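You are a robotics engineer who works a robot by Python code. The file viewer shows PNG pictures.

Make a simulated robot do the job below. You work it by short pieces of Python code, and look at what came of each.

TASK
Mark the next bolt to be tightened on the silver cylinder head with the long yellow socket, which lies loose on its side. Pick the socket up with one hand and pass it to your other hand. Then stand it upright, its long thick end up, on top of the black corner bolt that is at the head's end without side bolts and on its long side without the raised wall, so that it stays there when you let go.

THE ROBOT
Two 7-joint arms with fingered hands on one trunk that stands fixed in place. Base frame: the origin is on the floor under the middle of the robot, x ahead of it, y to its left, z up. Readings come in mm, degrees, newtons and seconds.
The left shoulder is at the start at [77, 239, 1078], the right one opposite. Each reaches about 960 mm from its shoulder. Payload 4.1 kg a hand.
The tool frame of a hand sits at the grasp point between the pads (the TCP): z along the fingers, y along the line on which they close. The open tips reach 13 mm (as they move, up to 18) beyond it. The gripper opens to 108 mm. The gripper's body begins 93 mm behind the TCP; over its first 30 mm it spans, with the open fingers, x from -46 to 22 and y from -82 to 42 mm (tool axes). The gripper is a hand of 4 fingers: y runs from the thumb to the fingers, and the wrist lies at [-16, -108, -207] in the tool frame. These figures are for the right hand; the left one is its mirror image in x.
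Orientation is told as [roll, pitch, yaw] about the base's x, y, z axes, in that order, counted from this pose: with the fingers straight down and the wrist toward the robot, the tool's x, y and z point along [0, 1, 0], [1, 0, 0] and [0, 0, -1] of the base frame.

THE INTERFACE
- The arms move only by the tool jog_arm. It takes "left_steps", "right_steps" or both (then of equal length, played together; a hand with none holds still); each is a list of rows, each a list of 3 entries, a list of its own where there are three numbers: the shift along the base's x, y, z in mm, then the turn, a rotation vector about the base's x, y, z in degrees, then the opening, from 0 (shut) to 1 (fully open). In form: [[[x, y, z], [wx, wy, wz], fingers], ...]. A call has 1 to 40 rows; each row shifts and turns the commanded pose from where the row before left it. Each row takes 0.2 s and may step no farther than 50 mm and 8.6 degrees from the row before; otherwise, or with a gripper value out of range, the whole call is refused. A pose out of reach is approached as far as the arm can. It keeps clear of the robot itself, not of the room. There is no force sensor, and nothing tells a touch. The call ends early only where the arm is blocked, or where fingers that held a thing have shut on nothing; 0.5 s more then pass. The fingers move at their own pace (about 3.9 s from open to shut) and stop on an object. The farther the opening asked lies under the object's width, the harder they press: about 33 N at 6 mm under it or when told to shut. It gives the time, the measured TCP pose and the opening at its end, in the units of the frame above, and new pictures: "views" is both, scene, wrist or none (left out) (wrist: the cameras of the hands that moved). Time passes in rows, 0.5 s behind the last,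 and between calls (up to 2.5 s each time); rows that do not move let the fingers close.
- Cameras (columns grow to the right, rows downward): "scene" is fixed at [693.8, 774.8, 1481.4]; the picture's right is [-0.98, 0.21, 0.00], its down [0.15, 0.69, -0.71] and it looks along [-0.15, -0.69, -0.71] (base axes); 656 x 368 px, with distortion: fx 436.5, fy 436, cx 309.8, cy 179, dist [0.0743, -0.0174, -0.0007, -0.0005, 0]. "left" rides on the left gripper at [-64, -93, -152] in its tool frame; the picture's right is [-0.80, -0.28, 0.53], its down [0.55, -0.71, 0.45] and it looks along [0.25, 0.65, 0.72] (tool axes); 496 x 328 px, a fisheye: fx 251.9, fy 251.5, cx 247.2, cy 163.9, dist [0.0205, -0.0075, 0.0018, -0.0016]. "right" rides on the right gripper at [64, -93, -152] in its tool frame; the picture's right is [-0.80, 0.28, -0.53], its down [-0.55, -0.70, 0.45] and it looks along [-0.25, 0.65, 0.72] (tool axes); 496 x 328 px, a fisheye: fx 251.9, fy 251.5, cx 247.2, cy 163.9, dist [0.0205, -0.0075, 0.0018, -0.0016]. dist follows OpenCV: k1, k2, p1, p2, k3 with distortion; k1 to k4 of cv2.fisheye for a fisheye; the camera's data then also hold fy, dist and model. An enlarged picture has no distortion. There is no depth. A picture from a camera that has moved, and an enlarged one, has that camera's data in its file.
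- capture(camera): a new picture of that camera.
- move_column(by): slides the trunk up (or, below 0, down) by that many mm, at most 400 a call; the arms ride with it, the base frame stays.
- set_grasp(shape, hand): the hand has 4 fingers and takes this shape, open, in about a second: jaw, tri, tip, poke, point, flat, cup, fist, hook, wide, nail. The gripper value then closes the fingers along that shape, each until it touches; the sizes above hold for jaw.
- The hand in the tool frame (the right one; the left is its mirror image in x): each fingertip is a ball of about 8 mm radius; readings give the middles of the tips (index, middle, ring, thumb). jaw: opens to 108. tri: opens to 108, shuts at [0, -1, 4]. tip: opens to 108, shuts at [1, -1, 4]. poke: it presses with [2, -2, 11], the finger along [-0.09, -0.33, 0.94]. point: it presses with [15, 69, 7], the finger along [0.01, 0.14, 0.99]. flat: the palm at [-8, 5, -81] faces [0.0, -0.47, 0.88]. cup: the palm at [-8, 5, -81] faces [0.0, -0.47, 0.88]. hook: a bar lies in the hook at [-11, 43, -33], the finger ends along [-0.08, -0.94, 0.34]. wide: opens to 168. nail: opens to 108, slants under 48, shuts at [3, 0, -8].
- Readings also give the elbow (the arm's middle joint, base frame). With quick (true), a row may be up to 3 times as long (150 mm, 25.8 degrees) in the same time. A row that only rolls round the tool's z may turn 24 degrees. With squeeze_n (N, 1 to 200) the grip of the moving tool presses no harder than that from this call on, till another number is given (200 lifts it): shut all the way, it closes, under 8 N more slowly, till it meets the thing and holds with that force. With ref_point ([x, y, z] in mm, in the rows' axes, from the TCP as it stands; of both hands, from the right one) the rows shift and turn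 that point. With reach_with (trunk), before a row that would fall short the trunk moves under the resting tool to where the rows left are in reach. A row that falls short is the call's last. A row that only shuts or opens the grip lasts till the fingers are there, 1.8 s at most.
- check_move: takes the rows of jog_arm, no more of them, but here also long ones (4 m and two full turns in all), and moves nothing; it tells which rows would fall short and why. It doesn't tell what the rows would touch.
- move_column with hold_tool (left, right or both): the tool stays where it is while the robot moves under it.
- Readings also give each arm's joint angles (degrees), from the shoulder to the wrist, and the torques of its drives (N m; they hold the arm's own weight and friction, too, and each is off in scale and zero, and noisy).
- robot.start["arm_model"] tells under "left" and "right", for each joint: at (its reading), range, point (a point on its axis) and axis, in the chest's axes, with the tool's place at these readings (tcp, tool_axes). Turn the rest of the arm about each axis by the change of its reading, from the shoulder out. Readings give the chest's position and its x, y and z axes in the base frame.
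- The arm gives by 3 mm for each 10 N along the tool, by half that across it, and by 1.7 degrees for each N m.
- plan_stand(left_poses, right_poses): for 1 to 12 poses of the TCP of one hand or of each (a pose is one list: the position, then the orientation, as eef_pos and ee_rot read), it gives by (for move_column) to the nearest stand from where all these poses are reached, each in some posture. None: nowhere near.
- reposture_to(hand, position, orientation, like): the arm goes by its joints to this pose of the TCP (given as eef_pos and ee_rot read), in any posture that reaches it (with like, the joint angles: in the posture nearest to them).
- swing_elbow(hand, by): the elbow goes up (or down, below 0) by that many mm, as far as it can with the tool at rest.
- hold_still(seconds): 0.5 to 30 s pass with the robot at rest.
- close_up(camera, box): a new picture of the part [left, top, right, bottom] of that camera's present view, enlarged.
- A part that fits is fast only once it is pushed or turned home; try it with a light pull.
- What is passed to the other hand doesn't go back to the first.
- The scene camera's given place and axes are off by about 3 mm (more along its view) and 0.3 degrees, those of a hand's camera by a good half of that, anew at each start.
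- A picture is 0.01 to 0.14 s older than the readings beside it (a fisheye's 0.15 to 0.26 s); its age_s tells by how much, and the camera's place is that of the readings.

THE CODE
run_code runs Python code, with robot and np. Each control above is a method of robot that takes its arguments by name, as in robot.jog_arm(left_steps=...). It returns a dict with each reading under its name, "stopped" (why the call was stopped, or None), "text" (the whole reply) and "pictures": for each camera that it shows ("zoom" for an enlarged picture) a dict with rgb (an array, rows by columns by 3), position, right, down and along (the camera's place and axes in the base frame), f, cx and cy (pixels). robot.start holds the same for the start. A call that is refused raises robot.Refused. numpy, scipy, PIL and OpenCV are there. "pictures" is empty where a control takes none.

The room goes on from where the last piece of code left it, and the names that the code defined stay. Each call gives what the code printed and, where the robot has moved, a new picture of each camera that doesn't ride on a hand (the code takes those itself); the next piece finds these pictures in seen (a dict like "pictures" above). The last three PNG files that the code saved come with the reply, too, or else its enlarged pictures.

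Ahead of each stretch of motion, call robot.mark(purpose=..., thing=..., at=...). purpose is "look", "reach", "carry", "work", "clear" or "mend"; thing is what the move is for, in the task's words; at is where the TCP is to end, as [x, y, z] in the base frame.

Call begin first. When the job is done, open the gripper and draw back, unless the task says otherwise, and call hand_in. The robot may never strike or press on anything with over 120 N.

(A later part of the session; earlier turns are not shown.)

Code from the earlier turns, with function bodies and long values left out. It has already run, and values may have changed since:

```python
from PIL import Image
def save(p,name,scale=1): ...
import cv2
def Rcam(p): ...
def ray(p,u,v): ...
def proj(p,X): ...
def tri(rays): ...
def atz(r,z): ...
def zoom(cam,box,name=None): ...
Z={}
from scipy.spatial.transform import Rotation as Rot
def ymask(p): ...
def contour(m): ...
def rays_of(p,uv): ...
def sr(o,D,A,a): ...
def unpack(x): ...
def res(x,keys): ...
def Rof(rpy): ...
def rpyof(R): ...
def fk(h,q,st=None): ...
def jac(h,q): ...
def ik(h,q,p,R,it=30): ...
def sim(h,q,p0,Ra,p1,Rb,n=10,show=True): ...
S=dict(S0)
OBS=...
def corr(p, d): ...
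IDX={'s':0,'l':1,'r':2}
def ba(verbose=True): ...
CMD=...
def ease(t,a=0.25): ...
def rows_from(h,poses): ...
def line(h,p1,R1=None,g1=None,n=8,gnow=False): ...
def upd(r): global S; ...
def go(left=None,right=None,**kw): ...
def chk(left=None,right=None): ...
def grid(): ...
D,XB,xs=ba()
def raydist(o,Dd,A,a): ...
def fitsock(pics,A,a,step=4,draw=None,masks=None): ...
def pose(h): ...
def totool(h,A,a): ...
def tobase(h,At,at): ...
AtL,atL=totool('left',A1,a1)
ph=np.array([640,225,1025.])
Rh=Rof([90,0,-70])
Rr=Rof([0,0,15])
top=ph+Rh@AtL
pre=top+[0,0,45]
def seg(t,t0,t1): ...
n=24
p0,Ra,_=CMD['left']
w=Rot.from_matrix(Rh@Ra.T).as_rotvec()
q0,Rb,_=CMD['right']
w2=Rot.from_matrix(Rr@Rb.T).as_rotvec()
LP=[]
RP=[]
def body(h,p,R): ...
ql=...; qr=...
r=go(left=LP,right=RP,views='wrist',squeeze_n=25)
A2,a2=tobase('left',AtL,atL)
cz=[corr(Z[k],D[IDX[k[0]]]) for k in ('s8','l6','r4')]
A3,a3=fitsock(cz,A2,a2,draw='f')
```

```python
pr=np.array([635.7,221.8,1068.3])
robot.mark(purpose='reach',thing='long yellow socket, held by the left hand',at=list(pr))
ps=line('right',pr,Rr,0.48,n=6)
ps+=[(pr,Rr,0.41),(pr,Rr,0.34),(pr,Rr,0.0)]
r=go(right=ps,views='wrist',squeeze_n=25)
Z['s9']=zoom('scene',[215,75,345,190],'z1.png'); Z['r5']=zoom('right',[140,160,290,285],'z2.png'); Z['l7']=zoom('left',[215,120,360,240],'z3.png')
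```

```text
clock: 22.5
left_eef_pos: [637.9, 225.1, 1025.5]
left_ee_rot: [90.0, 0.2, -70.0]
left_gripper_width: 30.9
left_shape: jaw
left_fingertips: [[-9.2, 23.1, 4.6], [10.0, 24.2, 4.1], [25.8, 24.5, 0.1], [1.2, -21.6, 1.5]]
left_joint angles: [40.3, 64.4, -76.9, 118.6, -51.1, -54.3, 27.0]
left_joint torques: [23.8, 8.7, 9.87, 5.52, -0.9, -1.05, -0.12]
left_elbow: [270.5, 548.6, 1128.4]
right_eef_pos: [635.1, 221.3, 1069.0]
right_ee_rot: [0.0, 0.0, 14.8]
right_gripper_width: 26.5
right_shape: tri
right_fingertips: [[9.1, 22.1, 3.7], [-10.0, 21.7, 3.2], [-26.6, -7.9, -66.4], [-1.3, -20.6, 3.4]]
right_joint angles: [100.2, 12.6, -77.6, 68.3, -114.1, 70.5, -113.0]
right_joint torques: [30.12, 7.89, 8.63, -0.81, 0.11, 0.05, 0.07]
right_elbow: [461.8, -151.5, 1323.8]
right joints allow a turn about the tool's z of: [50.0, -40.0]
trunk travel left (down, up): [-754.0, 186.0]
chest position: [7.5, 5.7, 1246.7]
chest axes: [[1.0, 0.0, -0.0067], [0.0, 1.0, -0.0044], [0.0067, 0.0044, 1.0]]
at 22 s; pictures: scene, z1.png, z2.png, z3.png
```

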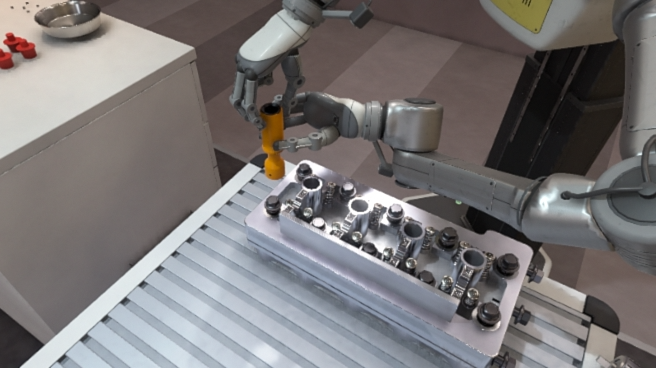

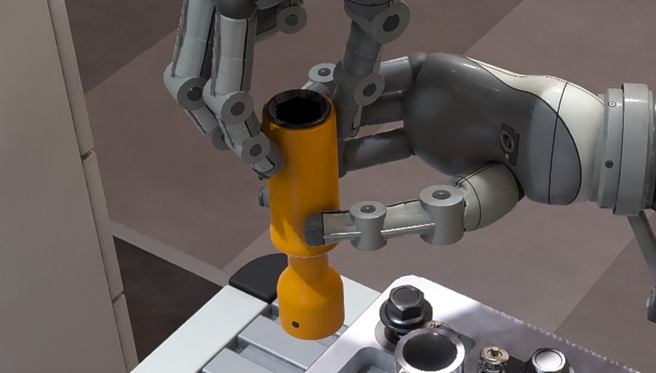

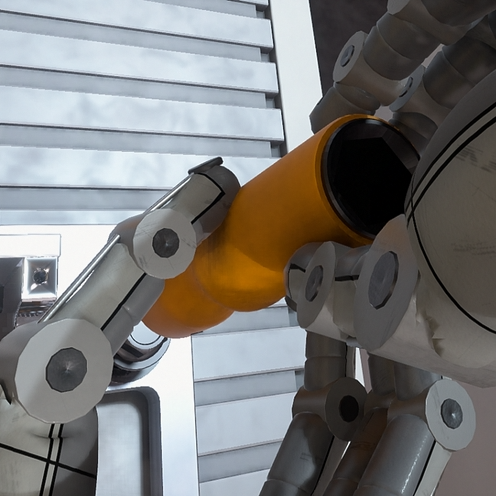

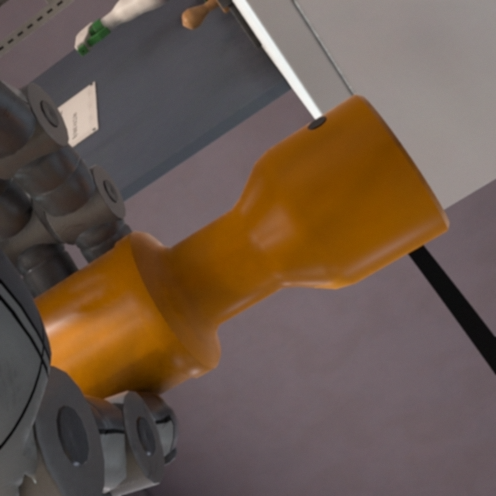

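```python
def bez(Ps,t):
    Ps=[np.array(p,float) for p in Ps]
    while len(Ps)>1: Ps=[a+(b-a)*t for a,b in zip(Ps[:-1],Ps[1:])]
    return Ps[0]
pe=np.array([515,285,1025.]); Re=Rof([90,0,-85]); zl=Rh[:,2]
ctrl=[ph,ph-70*zl+[0,0,-3],ph-125*zl+[0,0,-5],pe]
LP=[(ph,Rh,0.55)]
n=10
for i in range(1,n+1):
    t=ease(i/n); LP.append((bez(ctrl,t),Rof([90,0,-70-15*seg(i/n,.3,1)]),0.55+0.15*min(1,i/4)))
pr_,Rr_=pose('right')
br=[(pr_+Rr_@np.array(x),r) for x,r in [((0,-21,3),8),((0,-30,-18),11),((-3,-42,-42),14),((-5,-40,-70),25),((64,-93,-152),28)]]+[(pr_+Rr_@np.array([0,2,z]),17) for z in range(0,120,10)]
ql=S['left_joint angles']
for p_,R_,g in LP:
    hw=g*54+8
    bl=[(p_+R_@np.array(x),r) for x,r in [((27,hw,0),8),((10,hw,4),8),((-9,hw,4),8),((3,-hw,3),8),((30,hw+10,-22),11),((33,hw+18,-50),12),((15,20,-100),38)]]
    ql,el,Pl=ik('left',ql,p_,R_)
    print(np.round(p_),round(min(np.linalg.norm(a-b)-ra-rb for a,ra in bl for b,rb in br)),np.round(ql),np.round(Pl[3]))
rr=robot.check_move(left_steps=rows_from('left',LP)); print(rr['text'])
if 'every row is in reach' in rr['text']:
    robot.mark(purpose='clear',thing='long yellow socket, now in the right hand',at=list(pe))
    r=go(left=LP,views='wrist')
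    save(r['pictures']['left'],'l.png',2)
    Z['s10']=zoom('scene',[215,75,345,190],'z1.png'); Z['r6']=zoom('right',[140,160,290,285],'z2.png')
```

```text
[ 640.  225. 1025.] 11 [ 40.  64. -77. 117. -51. -53.  28.] [ 275.  549. 1126.]
[ 635.  223. 1025.] 13 [ 40.  64. -77. 118. -51. -54.  28.] [ 273.  549. 1124.]
[ 619.  218. 1024.] 17 [ 39.  64. -77. 120. -52. -56.  26.] [ 270.  550. 1120.]
[ 597.  211. 1023.] 31 [ 38.  64. -78. 123. -52. -59.  24.] [ 264.  550. 1114.]
[ 575.  206. 1022.] 45 [ 36.  64. -79. 126. -54. -60.  23.] [ 256.  554. 1112.]
[ 556.  207. 1022.] 54 [ 35.  67. -80. 128. -58. -58.  25.] [ 242.  564. 1119.]
[ 540.  215. 1022.] 61 [ 33.  70. -80. 129. -62. -55.  29.] [ 226.  577. 1134.]
[ 527.  231. 1023.] 65 [ 31.  76. -79. 129. -68. -51.  36.] [ 206.  592. 1159.]
[ 519.  256. 1024.] 69 [ 30.  82. -78. 128. -76. -47.  48.] [ 185.  606. 1191.]
[ 516.  277. 1025.] 75 [ 30.  86. -77. 126. -84. -44.  59.] [ 171.  613. 1219.]
[ 515.  285. 1025.] 78 [ 30.  88. -77. 125. -87. -44.  63.] [ 166.  614. 1229.]
every row is in reach
left fingertips at the last pose, as now bent (base frame): [[519.0, 262.0, 1017.0], [520.0, 261.0, 1036.0], [516.0, 260.0, 1052.0], [514.0, 306.0, 1027.0]]
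clock: 27.0
left_eef_pos: [513.7, 284.5, 1027.9]
left_ee_rot: [89.7, 0.3, -85.0]
left_gripper_width: 78.7
left_shape: jaw
left_fingertips: [[-8.2, 45.5, 4.9], [9.8, 45.5, 4.8], [27.7, 46.2, 0.1], [5.5, -47.5, 3.4]]
left_joint angles: [30.1, 88.4, -77.1, 126.5, -85.7, -43.9, 60.6]
left_joint torques: [13.9, 10.78, 6.57, 4.96, 0.27, -1.17, 0.11]
left_elbow: [163.5, 613.7, 1233.1]
right_eef_pos: [635.4, 221.1, 1069.4]
right_ee_rot: [0.0, 0.1, 14.8]
right_gripper_width: 26.0
right_shape: tri
right_fingertips: [[9.1, 22.1, 3.7], [-10.0, 21.7, 3.2], [-27.0, -3.8, -71.2], [-1.3, -20.6, 3.4]]
right_joint angles: [100.1, 12.6, -77.7, 68.2, -114.1, 70.4, -113.0]
right_joint torques: [33.13, 9.36, 9.85, -1.72, -0.35, -0.19, 0.16]
right_elbow: [462.4, -153.1, 1324.1]
left joints allow a turn about the tool's z of: [50.0, -250.0]
trunk travel left (down, up): [-754.0, 186.0]
chest position: [7.8, 5.7, 1247.6]
chest axes: [[1.0, 0.0, -0.0063], [0.0, 1.0, -0.0047], [0.0063, 0.0047, 1.0]]
at 27 s; pictures: scene, l.png, z1.png, z2.png
```

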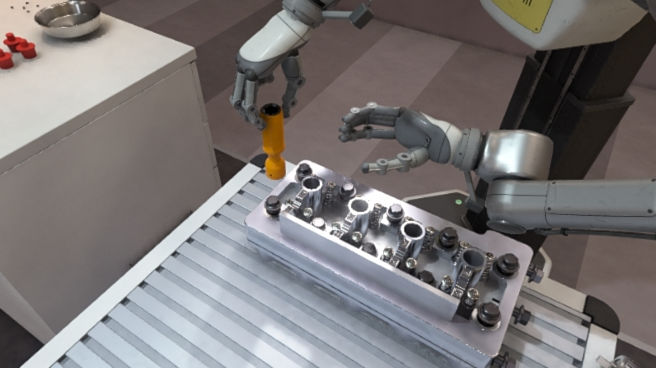

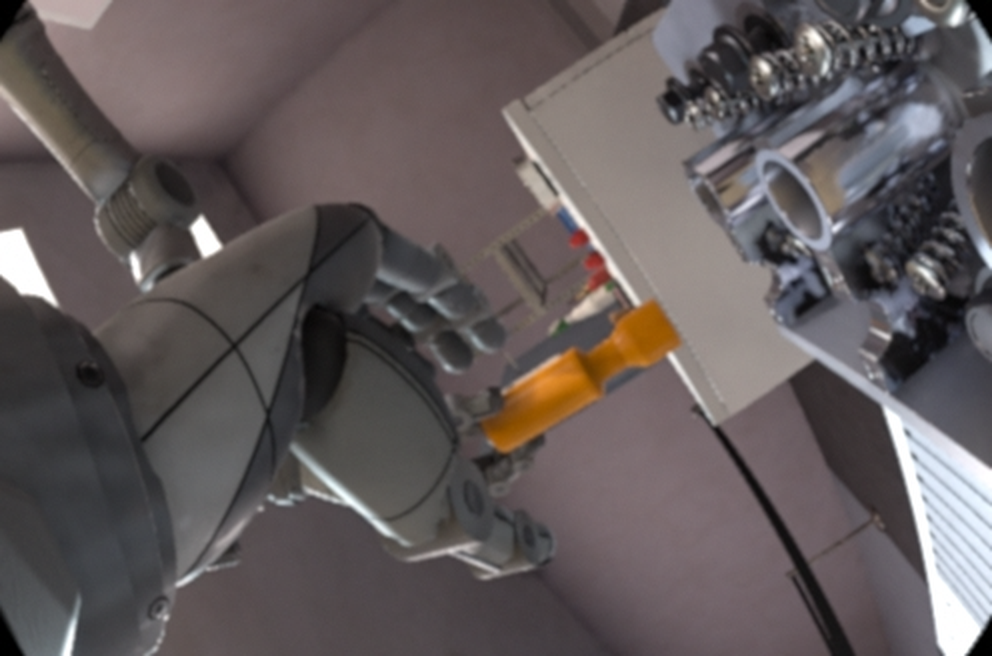

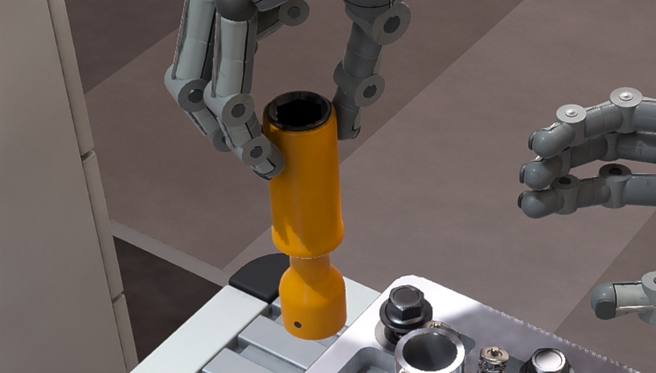

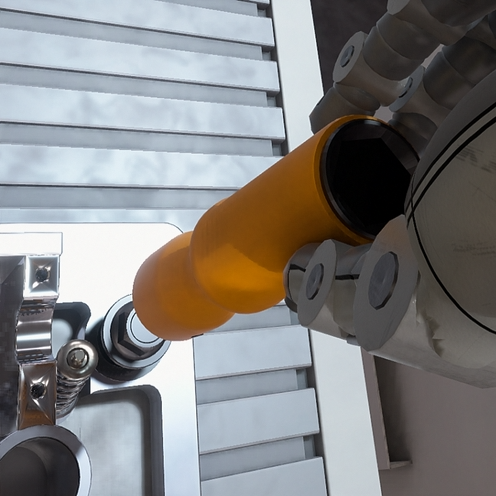

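```python
Z['l8']=zoom('left',[230,135,355,240])
cz=[corr(Z[k],D[IDX[k[0]]]) for k in ('s10','l8','r6')]
for idx in ([0,1],[0,2],[1,2]):
    o=fitsock([cz[i] for i in idx],A3,a3); print(idx,o,o[0]+136.3*o[1])
A4,a4=fitsock(cz,A3,a3); AtR,atR=totool('right',A4,a4); print(A4,a4,A4+136.3*a4,AtR,atR)
pr3=robot.capture(camera='right')['pictures']['right']; uv=proj(pr3,XB['b1'])[0]; print(uv)
save(pr3,'r.png',2)
Z['l9']=zoom('left',[315,30,365,75],'z1.png')
Z['s11']=zoom('scene',[275,150,335,195],'z2.png')
print(proj(corr(Z['l9'],D[1]),XB['b1']))
```

```text
inliers 0.48 med 0.52
[0, 1] (array([ 635.184,  222.51 , 1082.474]), array([ 0.01 ,  0.001, -1.   ])) [636.554 222.651 946.181]
inliers 0.44 med 0.57
[0, 2] (array([ 635.142,  222.189, 1076.705]), array([ 0.014, -0.   , -1.   ])) [636.985 222.154 940.417]
inliers 0.59 med 0.39
[1, 2] (array([ 635.554,  221.832, 1082.426]), array([-0.002,  0.01 , -1.   ])) [635.303 223.231 946.133]
inliers 0.48 med 0.52
[ 635.108  222.025 1082.419] [ 0.01   0.005 -1.   ] [636.409 222.707 946.127] [  0.969  -0.068 -13.019] [0.002 0.012 1.   ]
[185.351 325.304]
[[193.622 283.44 ]]
at 27 s; pictures: r.png, z1.png, z2.png
```

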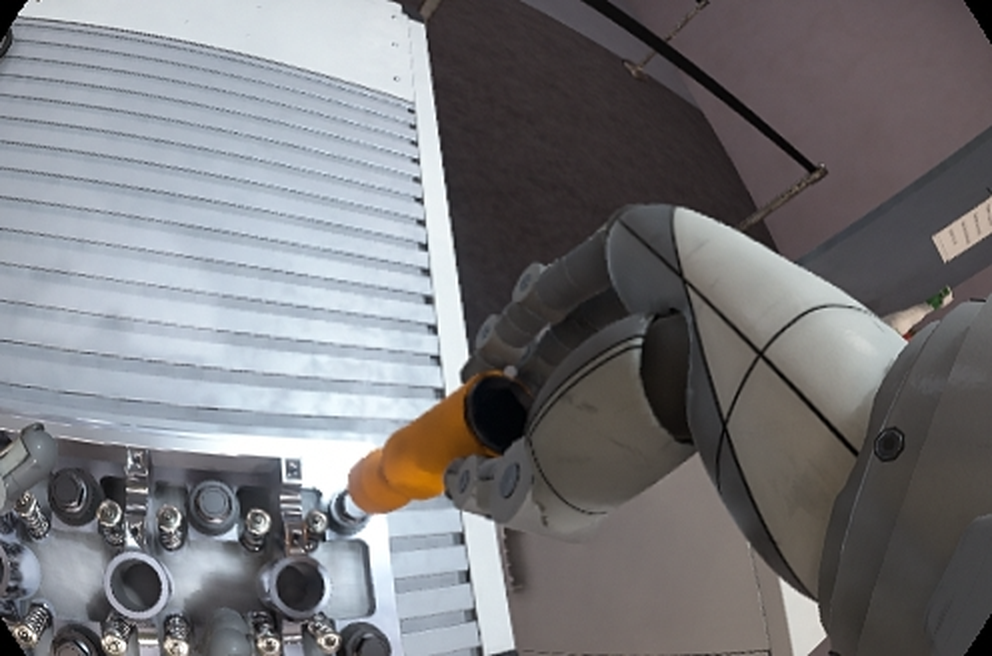

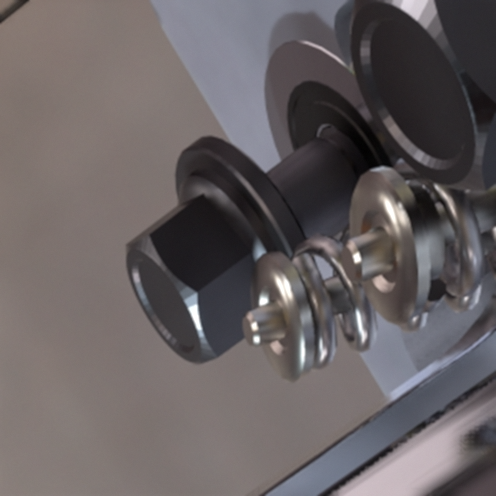

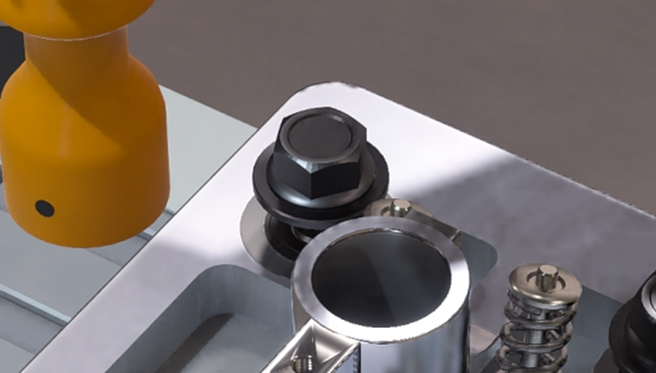

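```python
OBS['b1'].append(('l9',165,303)); OBS['b3'].append(('l9',412,88))
D,XB,xs=ba()
print(tri([ray(corr(Z['l9'],D[1]),165,303),ray(corr(Z['s4'],D[0]),320,135)]))
cz=[corr(Z[k],D[IDX[k[0]]]) for k in ('s10','l8','r6')]
for idx in ([0,1],[0,2],[1,2]):
    o=fitsock([cz[i] for i in idx],A3,a3); print(idx,o,o[0]+136.3*o[1])
A4,a4=fitsock(cz,A3,a3,draw='f'); AtR,atR=totool('right',A4,a4); print(A4,a4,A4+136.3*a4,AtR,atR)
```

```text
[[ 1.393  0.966  3.657  0.033 -0.058  0.243]
 [ 0.535 -1.292 -6.172 -0.128  0.125 -0.022]
 [ 0.542  0.876 -2.436  0.079 -0.132  0.131]] cost 36.843259227989265
socket (array([677.795, 447.15 , 768.11 ]), array([ 0.739, -0.674, -0.   ])) -42.366262957962924 16.84841291653169 [0.656 1.178 0.005 0.007 0.098]
b1 [569.143 137.594 869.45 ] [0.89  0.966 0.866]
b2 [645.629 213.377 869.421] [0.926 0.785 0.946]
b3 [497.    209.381 869.078] [0.865 1.043 1.003]
b4 [573.059 286.231 869.084] [0.872 0.915 1.181]
t1 [569.287 209.603 891.828] [0.861 0.897 0.993]
t3 [423.955 354.105 889.132] [0.839 1.024 1.635]
t4 [352.691 427.131 890.667] [1.    1.014 1.687]
b9 [281.643 427.113 867.94 ] [1.218 1.098 1.316]
b10 [357.659 502.71  868.024] [0.999 1.031 1.248]
b7 [353.733 357.453 870.392] [0.994 1.049 1.296]
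b8 [429.336 430.822 869.64 ] [0.845 0.906 1.23 ]
pin [777.357 368.159 782.546] [0.996 0.559 1.236]
sp [555.699 167.009 868.467] [0.895 0.956 1.053]
(array([568.889, 137.89 , 869.706]), [0.022588589241990968, 0.022588589241892783])
inliers 0.51 med 0.48
[0, 1] (array([ 634.747,  222.836, 1081.321]), array([ 0.01 , -0.002, -1.   ])) [636.154 222.565 945.029]
inliers 0.49 med 0.53
[0, 2] (array([ 634.629,  221.173, 1079.559]), array([ 0.011,  0.   , -1.   ])) [636.192 221.211 943.268]
inliers 0.38 med 0.85
[1, 2] (array([ 636.659,  220.539, 1081.136]), array([-0.001,  0.011, -1.   ])) [636.536 222.082 944.844]
inliers 0.36 med 0.71
[ 634.722  222.037 1081.273] [ 0.01   0.003 -1.   ] [636.048 222.498 944.98 ] [  1.079  -0.437 -11.872] [0.001 0.012 1.   ]
at 27 s; pictures: f0.png, f1.png, f2.png
```

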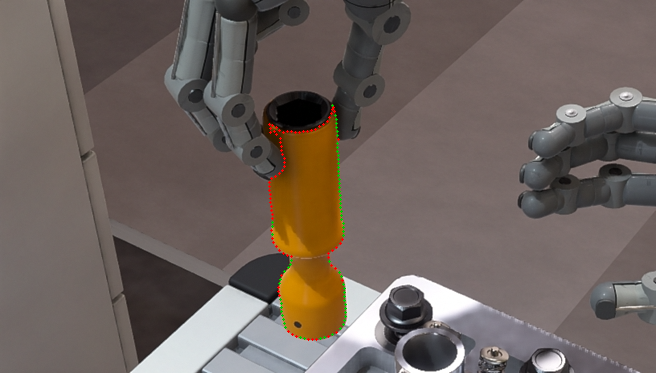

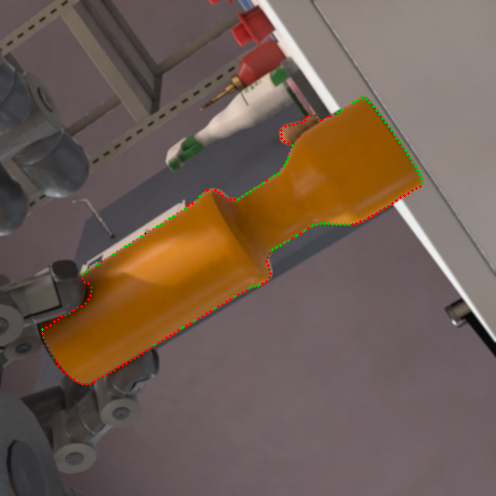

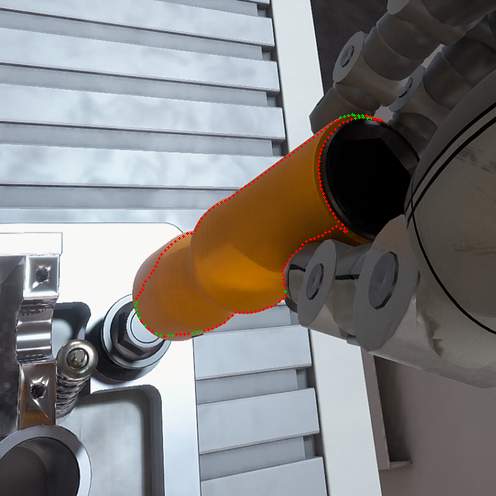

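```python
B=np.array([569.0,137.8,869.6])
foot_t=AtR+136.3*atR
Rp=Rot.from_rotvec(np.radians([0,0.55,0])).as_matrix()@Rr
pm,Rm=pose('right'); Rm2=Rot.from_rotvec(np.radians([0,0.55,0])).as_matrix()@Rm
pplace=B-Rm2@foot_t; phov=pplace+[0,0,12]; print(pplace)
p0=CMD['right'][0]
ctrl=[p0,np.r_[(p0[:2]+2*phov[:2])/3,p0[2]-5],np.r_[phov[:2],p0[2]-15],phov]
n=10
w=Rot.from_matrix(Rp@Rr.T).as_rotvec()
RP=[(bez(ctrl,ease(i/n,0.35)),Rot.from_rotvec(w*ease(i/n)).as_matrix()@Rr,0.0) for i in range(1,n+1)]
robot.mark(purpose='carry',thing='long yellow socket, onto the black corner bolt',at=list(pplace))
r=go(right=RP,views='none')
def meas(draw=None):
    global ZZ
    ZZ=[zoom('scene',[255,100,355,190],'z1.png'),zoom('left',[240,25,360,135],'z2.png'),zoom('right',[150,200,240,285],'z3.png')]
    cz=[corr(z,D[i]) for i,z in enumerate(ZZ)]
    A,a=fitsock(cz[:2],*tobase('right',AtR,atR),draw=draw)
    print('top',A,'axis',a,'foot',A+136.3*a,'foot-bolt',A+136.3*a-B,'tool',totool('right',A,a)); return A,a,cz
A5,a5,cz=meas()
```

```text
[569.546 136.402 994.02 ]
clock: 30.3
left_eef_pos: [513.6, 284.5, 1027.9]
left_ee_rot: [89.7, 0.3, -85.0]
left_gripper_width: 78.7
left_shape: jaw
left_fingertips: [[-8.2, 45.5, 4.9], [9.8, 45.5, 4.8], [27.7, 46.2, 0.1], [5.5, -47.5, 3.4]]
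left_joint angles: [30.1, 88.5, -77.1, 126.5, -85.8, -43.9, 60.7]
left_joint torques: [14.02, 10.51, 6.72, 4.83, 0.31, -1.15, 0.08]
left_elbow: [163.5, 613.7, 1233.1]
right_eef_pos: [568.8, 135.8, 1006.7]
right_ee_rot: [0.3, 0.3, 14.7]
right_gripper_width: 26.0
right_shape: tri
right_fingertips: [[9.1, 22.1, 3.7], [-10.0, 21.7, 3.2], [-27.0, -3.8, -71.2], [-1.3, -20.6, 3.4]]
right_joint angles: [94.2, 23.7, -81.8, 94.3, -121.7, 72.7, -97.6]
right_joint torques: [31.17, 6.03, 10.53, -1.2, -0.41, 0.15, 0.21]
right_elbow: [476.0, -235.8, 1305.6]
right joints allow a turn about the tool's z of: [130.0, -50.0]
trunk travel left (down, up): [-754.0, 186.0]
chest position: [7.6, 5.3, 1247.2]
chest axes: [[1.0, 0.0, -0.0061], [0.0, 1.0, -0.0044], [0.0061, 0.0044, 1.0]]
inliers 0.57 med 0.39
top [ 569.403  137.375 1017.253] axis [-0.    -0.008 -1.   ] foot [569.37  136.237 880.958] foot-bolt [ 0.37  -1.563 11.358] tool (array([  1.426,   0.928, -10.551]), array([-0.013,  0.003,  1.   ]))
at 30 s; pictures: scene, z1.png, z2.png, z3.png
```

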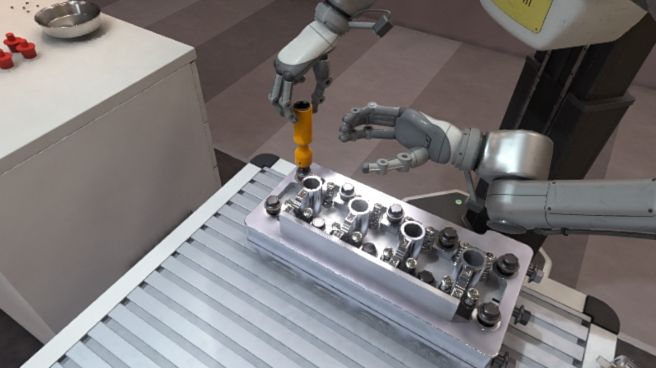

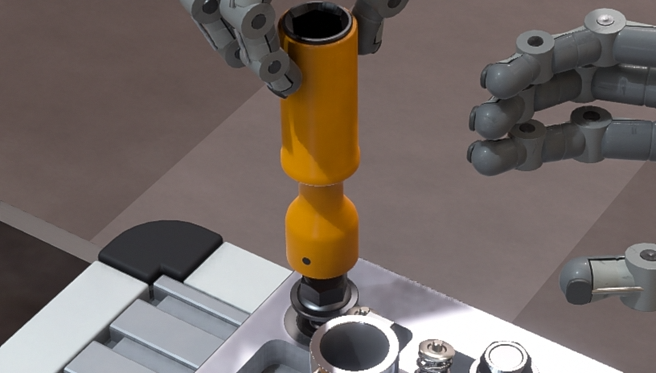

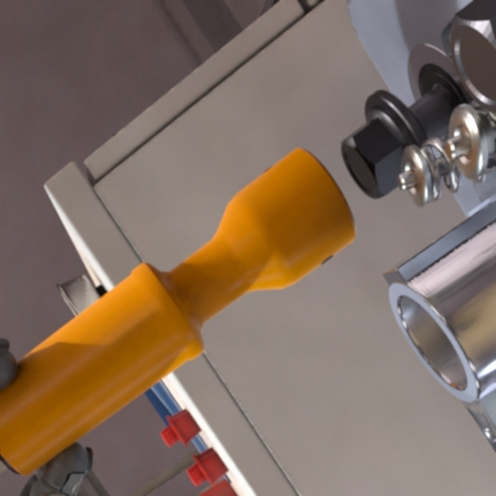

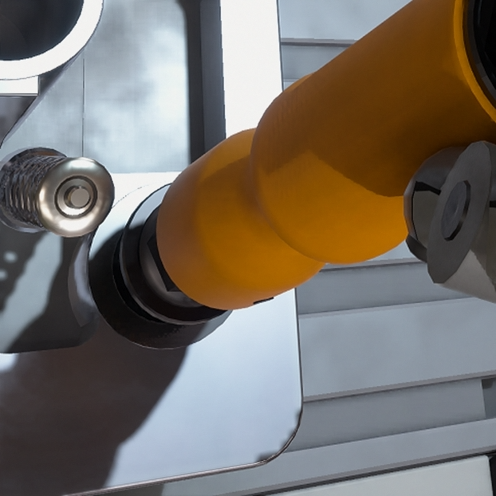

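```python
def circ(c,r,n=40): return np.array([c+r*np.array([np.cos(t),np.sin(t),0]) for t in np.linspace(0,2*np.pi,n)])
def overlay(p,items,name,sc=2):
    im=cv2.resize(np.clip((p['rgb']/255.)**0.7*255,0,255).astype(np.uint8),None,fx=sc,fy=sc,interpolation=cv2.INTER_CUBIC)
    for pts,col in items:
        for uv in proj(p,pts): cv2.circle(im,tuple(int(round((x+.5)*sc-.5)) for x in uv),2,col,-1)
    Image.fromarray(im).save(name)
zs=[corr(zoom('scene',[275,140,335,190]),D[0]),corr(zoom('left',[300,35,360,90]),D[1]),cz[2]]
foot=A5+136.3*a5
for i,p in enumerate(zs):
    overlay(p,[(circ(B,10),(0,255,0)),(circ(B-[0,0,17],17),(0,255,255)),(circ(foot+[0,0,1],16.85),(255,0,0)),(np.array([B+[0,0,z] for z in range(-30,60,4)]),(0,0,255))],f'z{i+1}.png')
```

```text
at 30 s; pictures: z1.png, z2.png, z3.png
```

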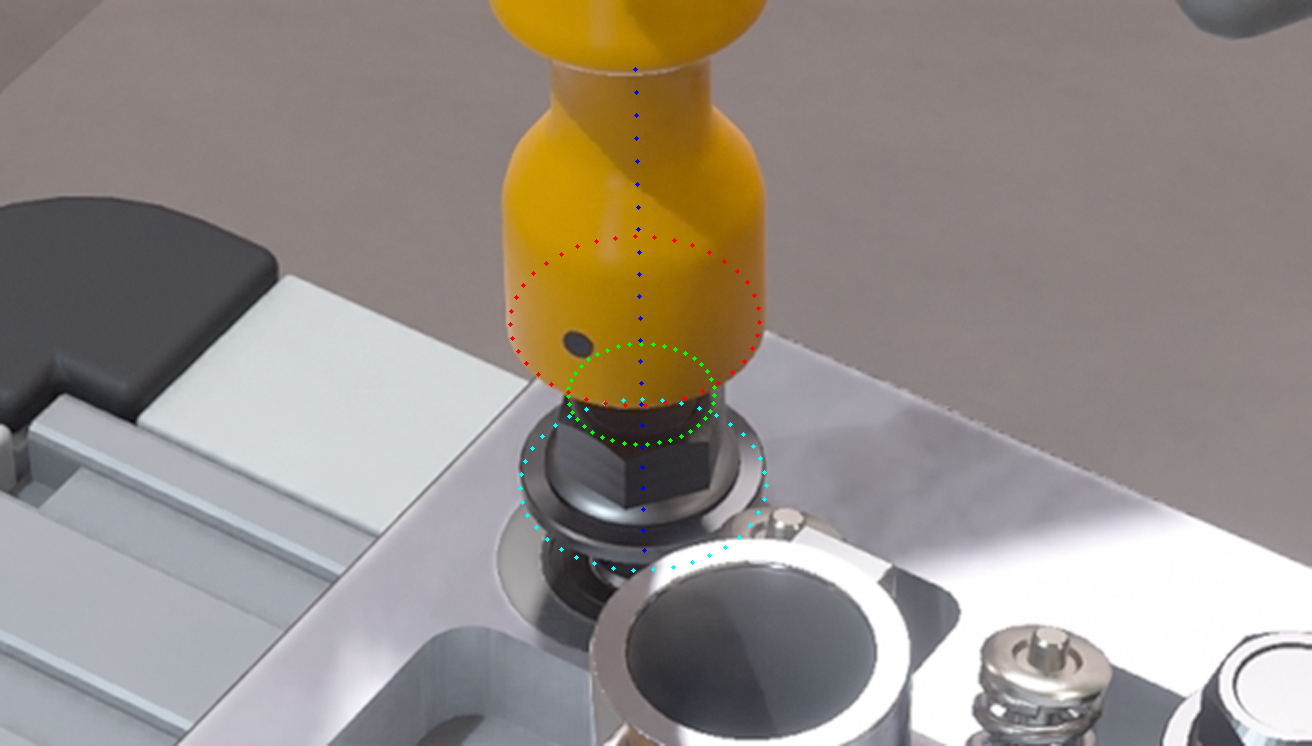

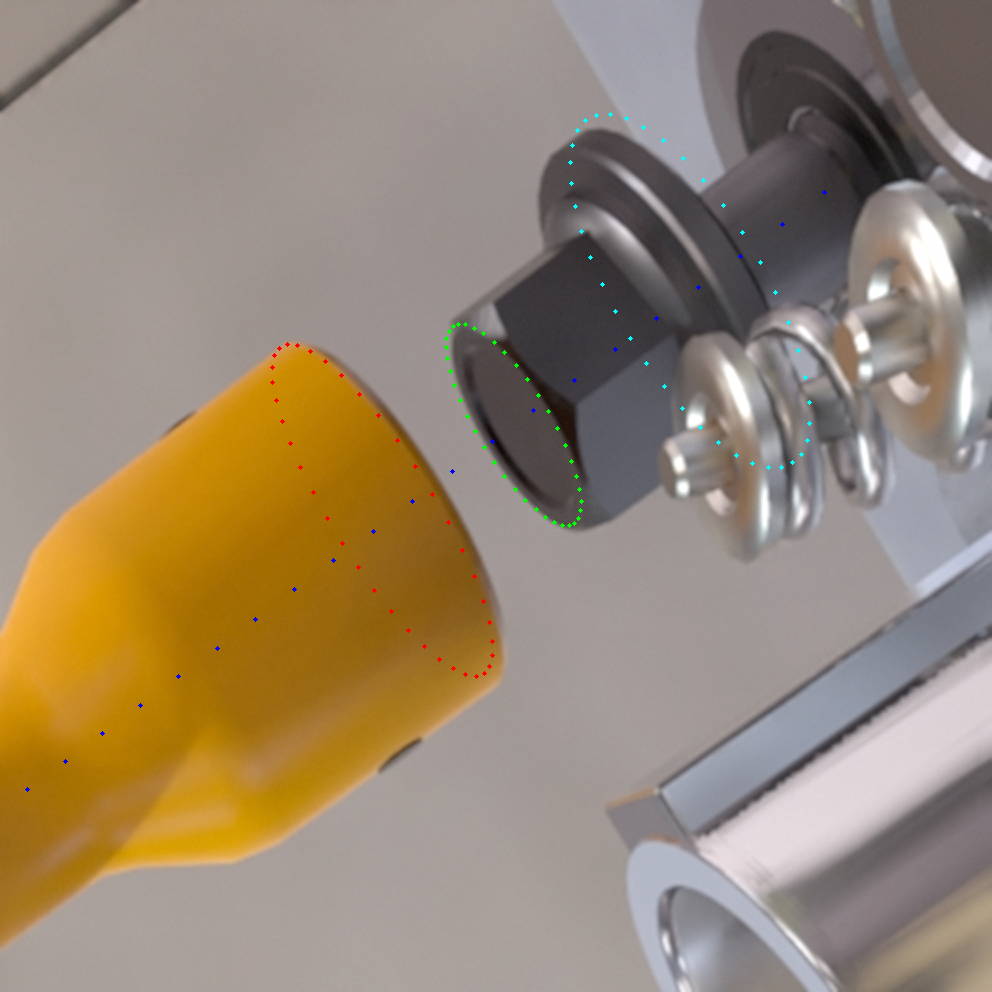

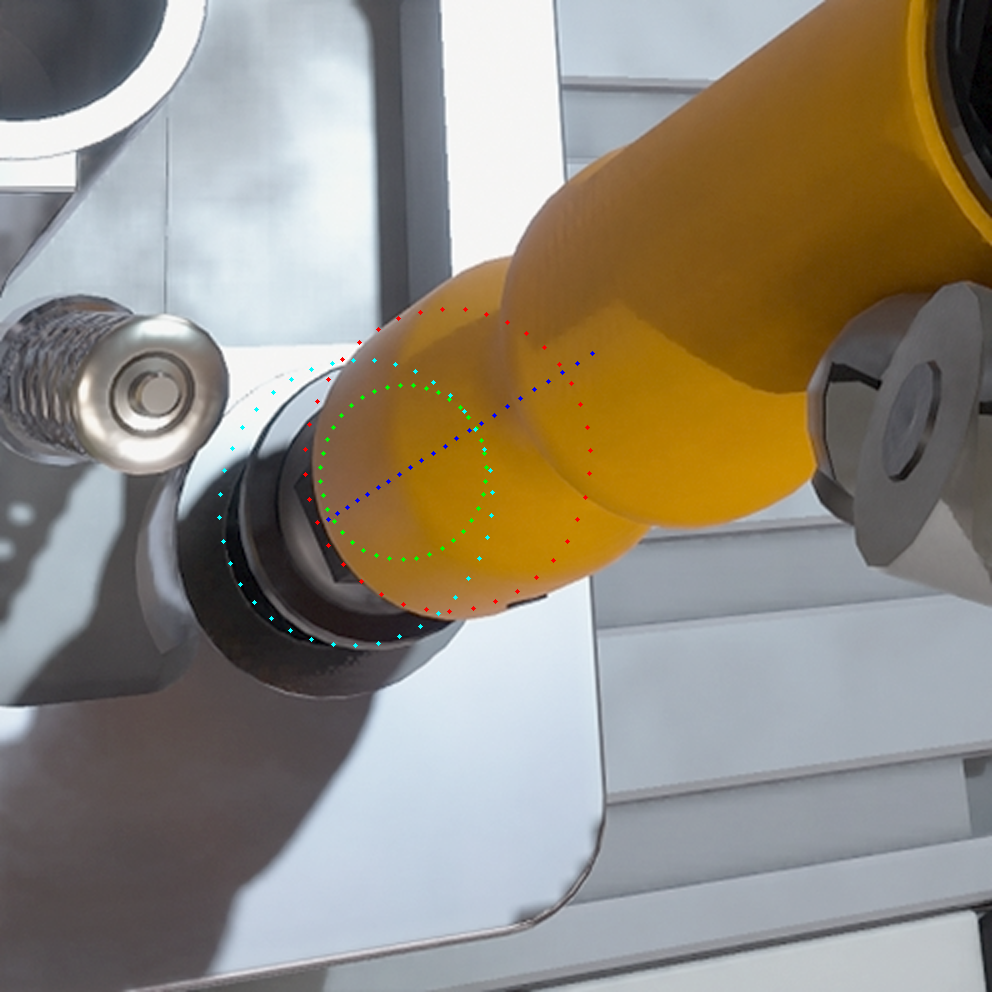

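```python
pdn=CMD['right'][0]+np.array([-0.6,1.2,-12.4])
robot.mark(purpose='carry',thing='long yellow socket, onto the black corner bolt',at=list(pdn))
p0=CMD['right'][0]
RP=[(p0+(pdn-p0)*np.array([min(1,t*1.5),min(1,t*1.5),t]),Rp,0.0) for t in (0.25,0.55,0.78,0.91,1.0)]
r=go(right=RP,views='none')
A6,a6,cz=meas()
zs=[corr(zoom('scene',[275,140,335,190]),D[0]),corr(zoom('left',[300,35,360,90]),D[1]),cz[2]]
foot=A6+136.3*a6
for i,p in enumerate(zs):
    overlay(p,[(circ(B,10),(0,255,0)),(circ(foot+[0,0,1],16.85),(255,0,0)),(np.array([B+[0,0,z] for z in range(-30,60,4)]),(0,0,255))],f'z{i+1}.png')
```

```text
clock: 31.8
left_eef_pos: [513.6, 284.4, 1027.9]
left_ee_rot: [89.7, 0.3, -85.0]
left_gripper_width: 78.7
left_shape: jaw
left_fingertips: [[-8.2, 45.5, 4.9], [9.8, 45.5, 4.8], [27.7, 46.2, 0.1], [5.5, -47.5, 3.4]]
left_joint angles: [30.1, 88.5, -77.1, 126.5, -85.8, -43.9, 60.7]
left_joint torques: [13.94, 10.59, 6.8, 4.71, 0.35, -1.18, 0.15]
left_elbow: [163.5, 613.7, 1233.1]
right_eef_pos: [567.9, 137.5, 994.8]
right_ee_rot: [0.3, 0.3, 14.8]
right_gripper_width: 26.4
right_shape: tri
right_fingertips: [[9.1, 22.1, 3.7], [-8.7, 22.0, 4.1], [-27.0, -3.8, -71.2], [-1.3, -20.6, 3.4]]
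right_joint angles: [93.4, 23.1, -82.6, 94.1, -122.9, 72.2, -96.8]
right_joint torques: [30.53, 6.78, 10.56, -1.01, -0.51, 0.19, 0.18]
right_elbow: [473.7, -232.9, 1296.6]
right joints allow a turn about the tool's z of: [130.0, -50.0]
trunk travel left (down, up): [-754.0, 186.0]
chest position: [7.6, 5.2, 1247.2]
chest axes: [[1.0, 0.0, -0.0061], [0.0, 1.0, -0.0044], [0.0061, 0.0044, 1.0]]
inliers 0.57 med 0.39
top [ 568.09   139.126 1005.881] axis [-0.007 -0.    -1.   ] foot [567.123 139.063 869.584] foot-bolt [-1.877  1.263 -0.016] tool (array([  1.581,   0.541, -11.076]), array([-0.004, -0.002,  1.   ]))
at 32 s; pictures: scene, z1.png, z2.png, z3.png
```

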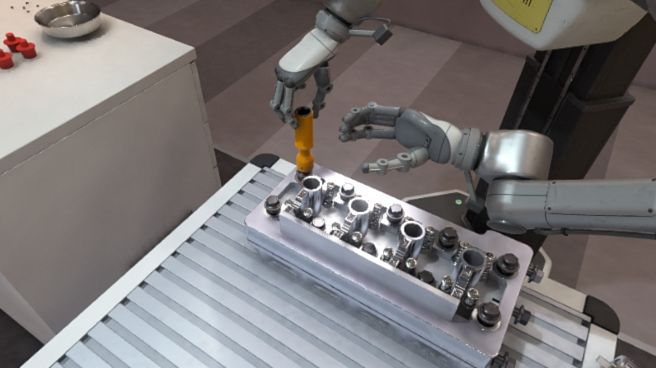

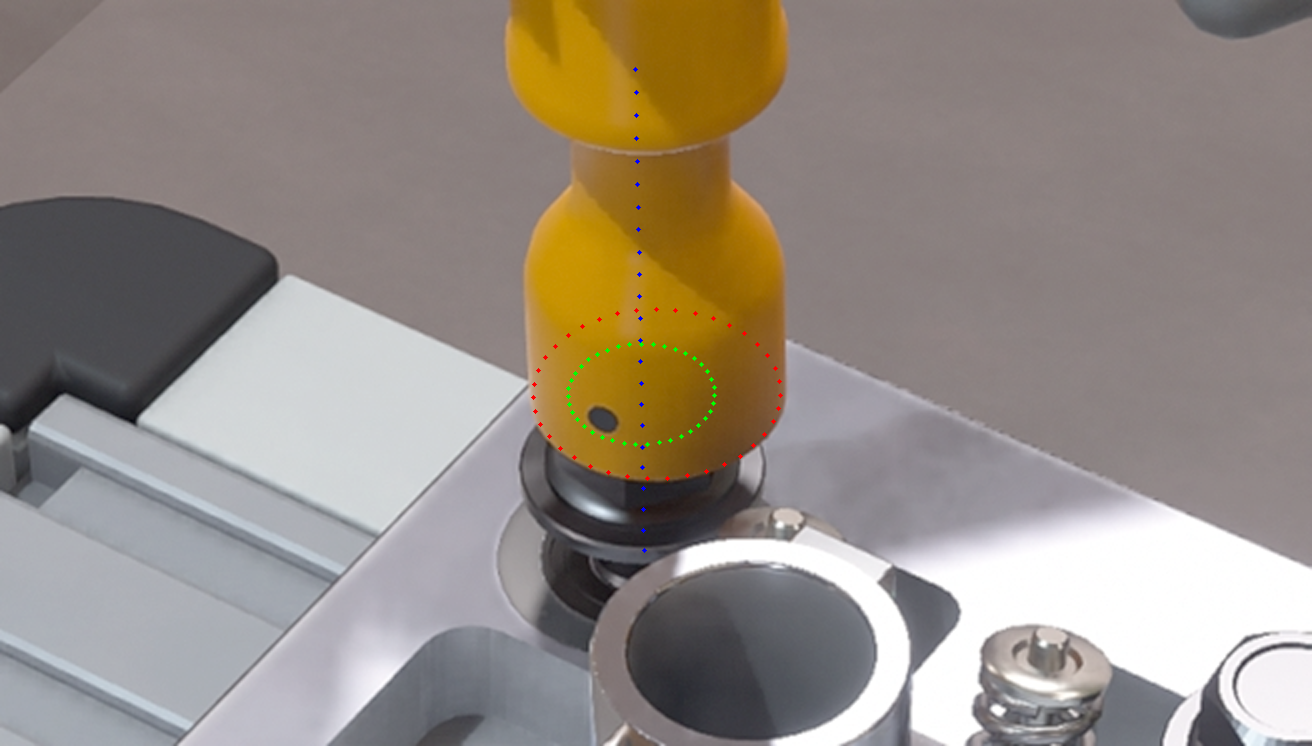

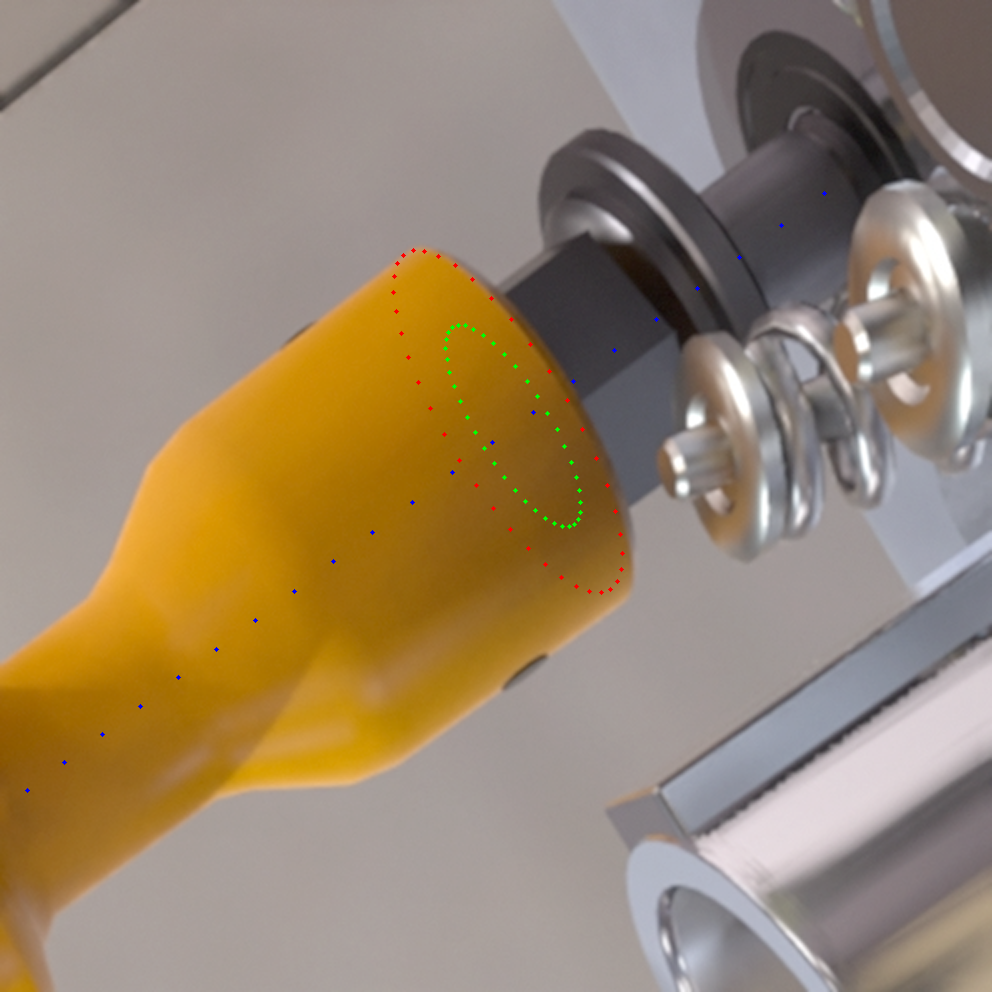

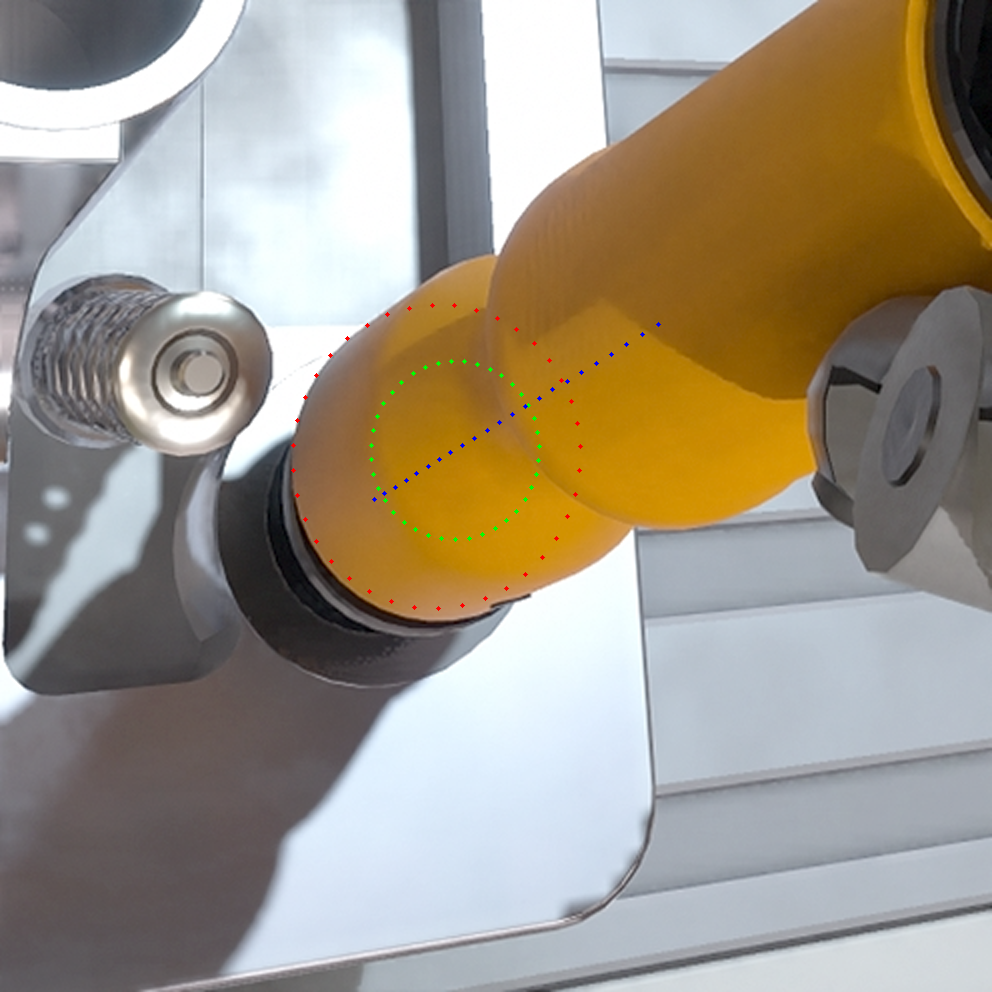

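```python
pend=pdn+np.array([-10,-70,120])
robot.mark(purpose='clear',thing='long yellow socket, standing on the bolt',at=list(pend))
r=go(right=[(pdn,Rp,g) for g in (0.24,0.28,0.32,0.37,0.62)],views='none')
A7,a7,cz=meas()
```

```text
clock: 34.5
left_eef_pos: [513.4, 284.4, 1028.0]
left_ee_rot: [89.7, 0.3, -85.0]
left_gripper_width: 78.7
left_shape: jaw
left_fingertips: [[-8.2, 45.5, 4.9], [9.8, 45.5, 4.8], [27.7, 46.2, 0.1], [5.5, -47.5, 3.4]]
left_joint angles: [30.1, 88.5, -77.1, 126.4, -85.8, -43.9, 60.7]
left_joint torques: [14.15, 10.77, 6.73, 4.88, 0.42, -1.19, 0.09]
left_elbow: [163.5, 613.7, 1233.1]
right_eef_pos: [569.0, 137.1, 995.0]
right_ee_rot: [0.3, 0.3, 14.7]
right_gripper_width: 66.5
right_shape: tri
right_fingertips: [[9.8, 40.8, 3.9], [-9.4, 41.5, 4.3], [-26.3, -7.5, -60.1], [-4.2, -41.1, 2.6]]
right_joint angles: [93.4, 23.0, -82.6, 94.0, -122.9, 72.2, -96.9]
right_joint torques: [28.47, 6.37, 8.99, -0.74, -0.4, 0.14, 0.21]
right_elbow: [473.7, -232.9, 1296.6]
right joints allow a turn about the tool's z of: [130.0, -50.0]
trunk travel left (down, up): [-754.0, 186.0]
chest position: [7.3, 5.2, 1247.3]
chest axes: [[1.0, 0.0, -0.0059], [0.0, 1.0, -0.0043], [0.0059, 0.0043, 1.0]]
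inliers 0.61 med 0.36
top [ 566.158  140.028 1005.769] axis [ 0.005 -0.008 -1.   ] foot [566.823 138.9   869.475] foot-bolt [-2.177  1.1   -0.125] tool (array([  3.609,  -2.062, -10.74 ]), array([-0.014,  0.008,  1.   ]))
at 34 s; pictures: scene, z1.png, z2.png, z3.png
```

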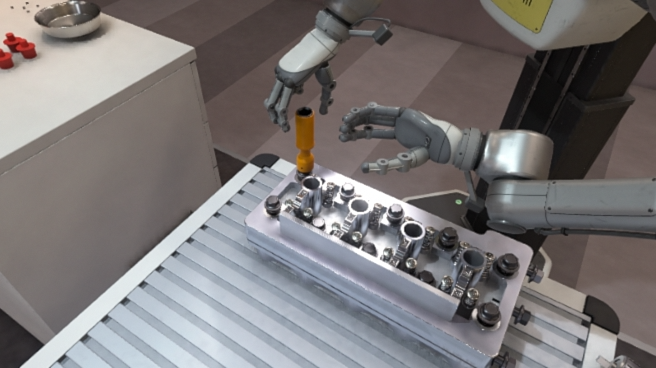

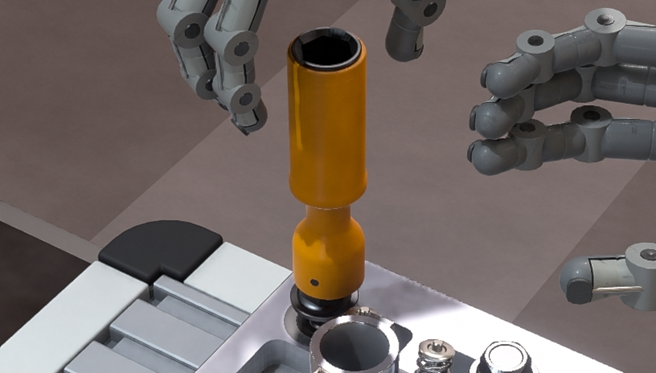

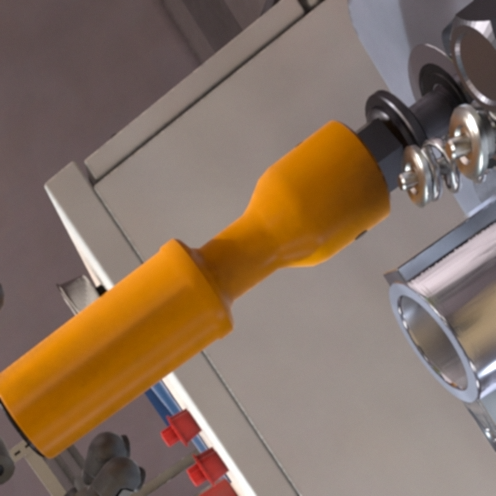

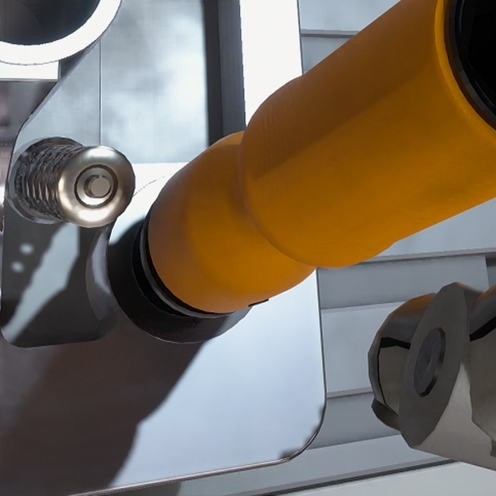

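```python
ctrl=[pdn,pdn+[0,0,70],pdn+[0,0,110],pend]
n=8
RP=[(bez(ctrl,ease(i/n,0.3)),Rp,0.62+0.38*i/n) for i in range(1,n+1)]
r=go(right=RP,views='wrist')
ZZ=[zoom('scene',[225,80,385,230],'z1.png'),zoom('left',[235,25,360,140],'z2.png')]
A8,a8=fitsock([corr(z,D[i]) for i,z in enumerate(ZZ)],A7,a7); print(A8,a8,A8+136.3*a8-B)
save(r['pictures']['right'],'r.png',2)
```

```text
clock: 36.6
left_eef_pos: [513.5, 284.6, 1028.0]
left_ee_rot: [89.7, 0.3, -85.0]
left_gripper_width: 78.7
left_shape: jaw
left_fingertips: [[-8.2, 45.5, 4.9], [9.8, 45.5, 4.8], [27.7, 46.2, 0.1], [5.5, -47.5, 3.4]]
left_joint angles: [30.1, 88.5, -77.1, 126.4, -85.9, -43.9, 60.9]
left_joint torques: [13.12, 10.55, 6.68, 5.19, 0.47, -1.16, 0.02]
left_elbow: [163.5, 613.7, 1233.1]
right_eef_pos: [556.5, 68.9, 1114.1]
right_ee_rot: [0.3, 0.4, 14.9]
right_gripper_width: 104.8
right_shape: tri
right_fingertips: [[9.9, 61.7, 4.7], [-8.5, 61.9, 5.3], [-26.3, -7.5, -60.1], [-7.3, -61.0, 2.4]]
right_joint angles: [100.1, 37.5, -76.2, 104.1, -111.2, 76.4, -102.5]
right_joint torques: [28.66, 7.0, 9.6, -2.37, -0.32, 0.15, 0.11]
right_elbow: [452.9, -307.1, 1370.6]
right joints allow a turn about the tool's z of: [340.0, -50.0]
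trunk travel left (down, up): [-754.0, 186.0]
chest position: [7.3, 5.4, 1247.4]
chest axes: [[1.0, 0.0, -0.0058], [-0.0001, 1.0, -0.0041], [0.0058, 0.0041, 1.0]]
inliers 0.53 med 0.45
[ 566.673  140.913 1005.521] [ 0.002 -0.012 -1.   ] [-2.026  1.459 -0.368]
at 37 s; pictures: scene, z1.png, z2.png, r.png
```

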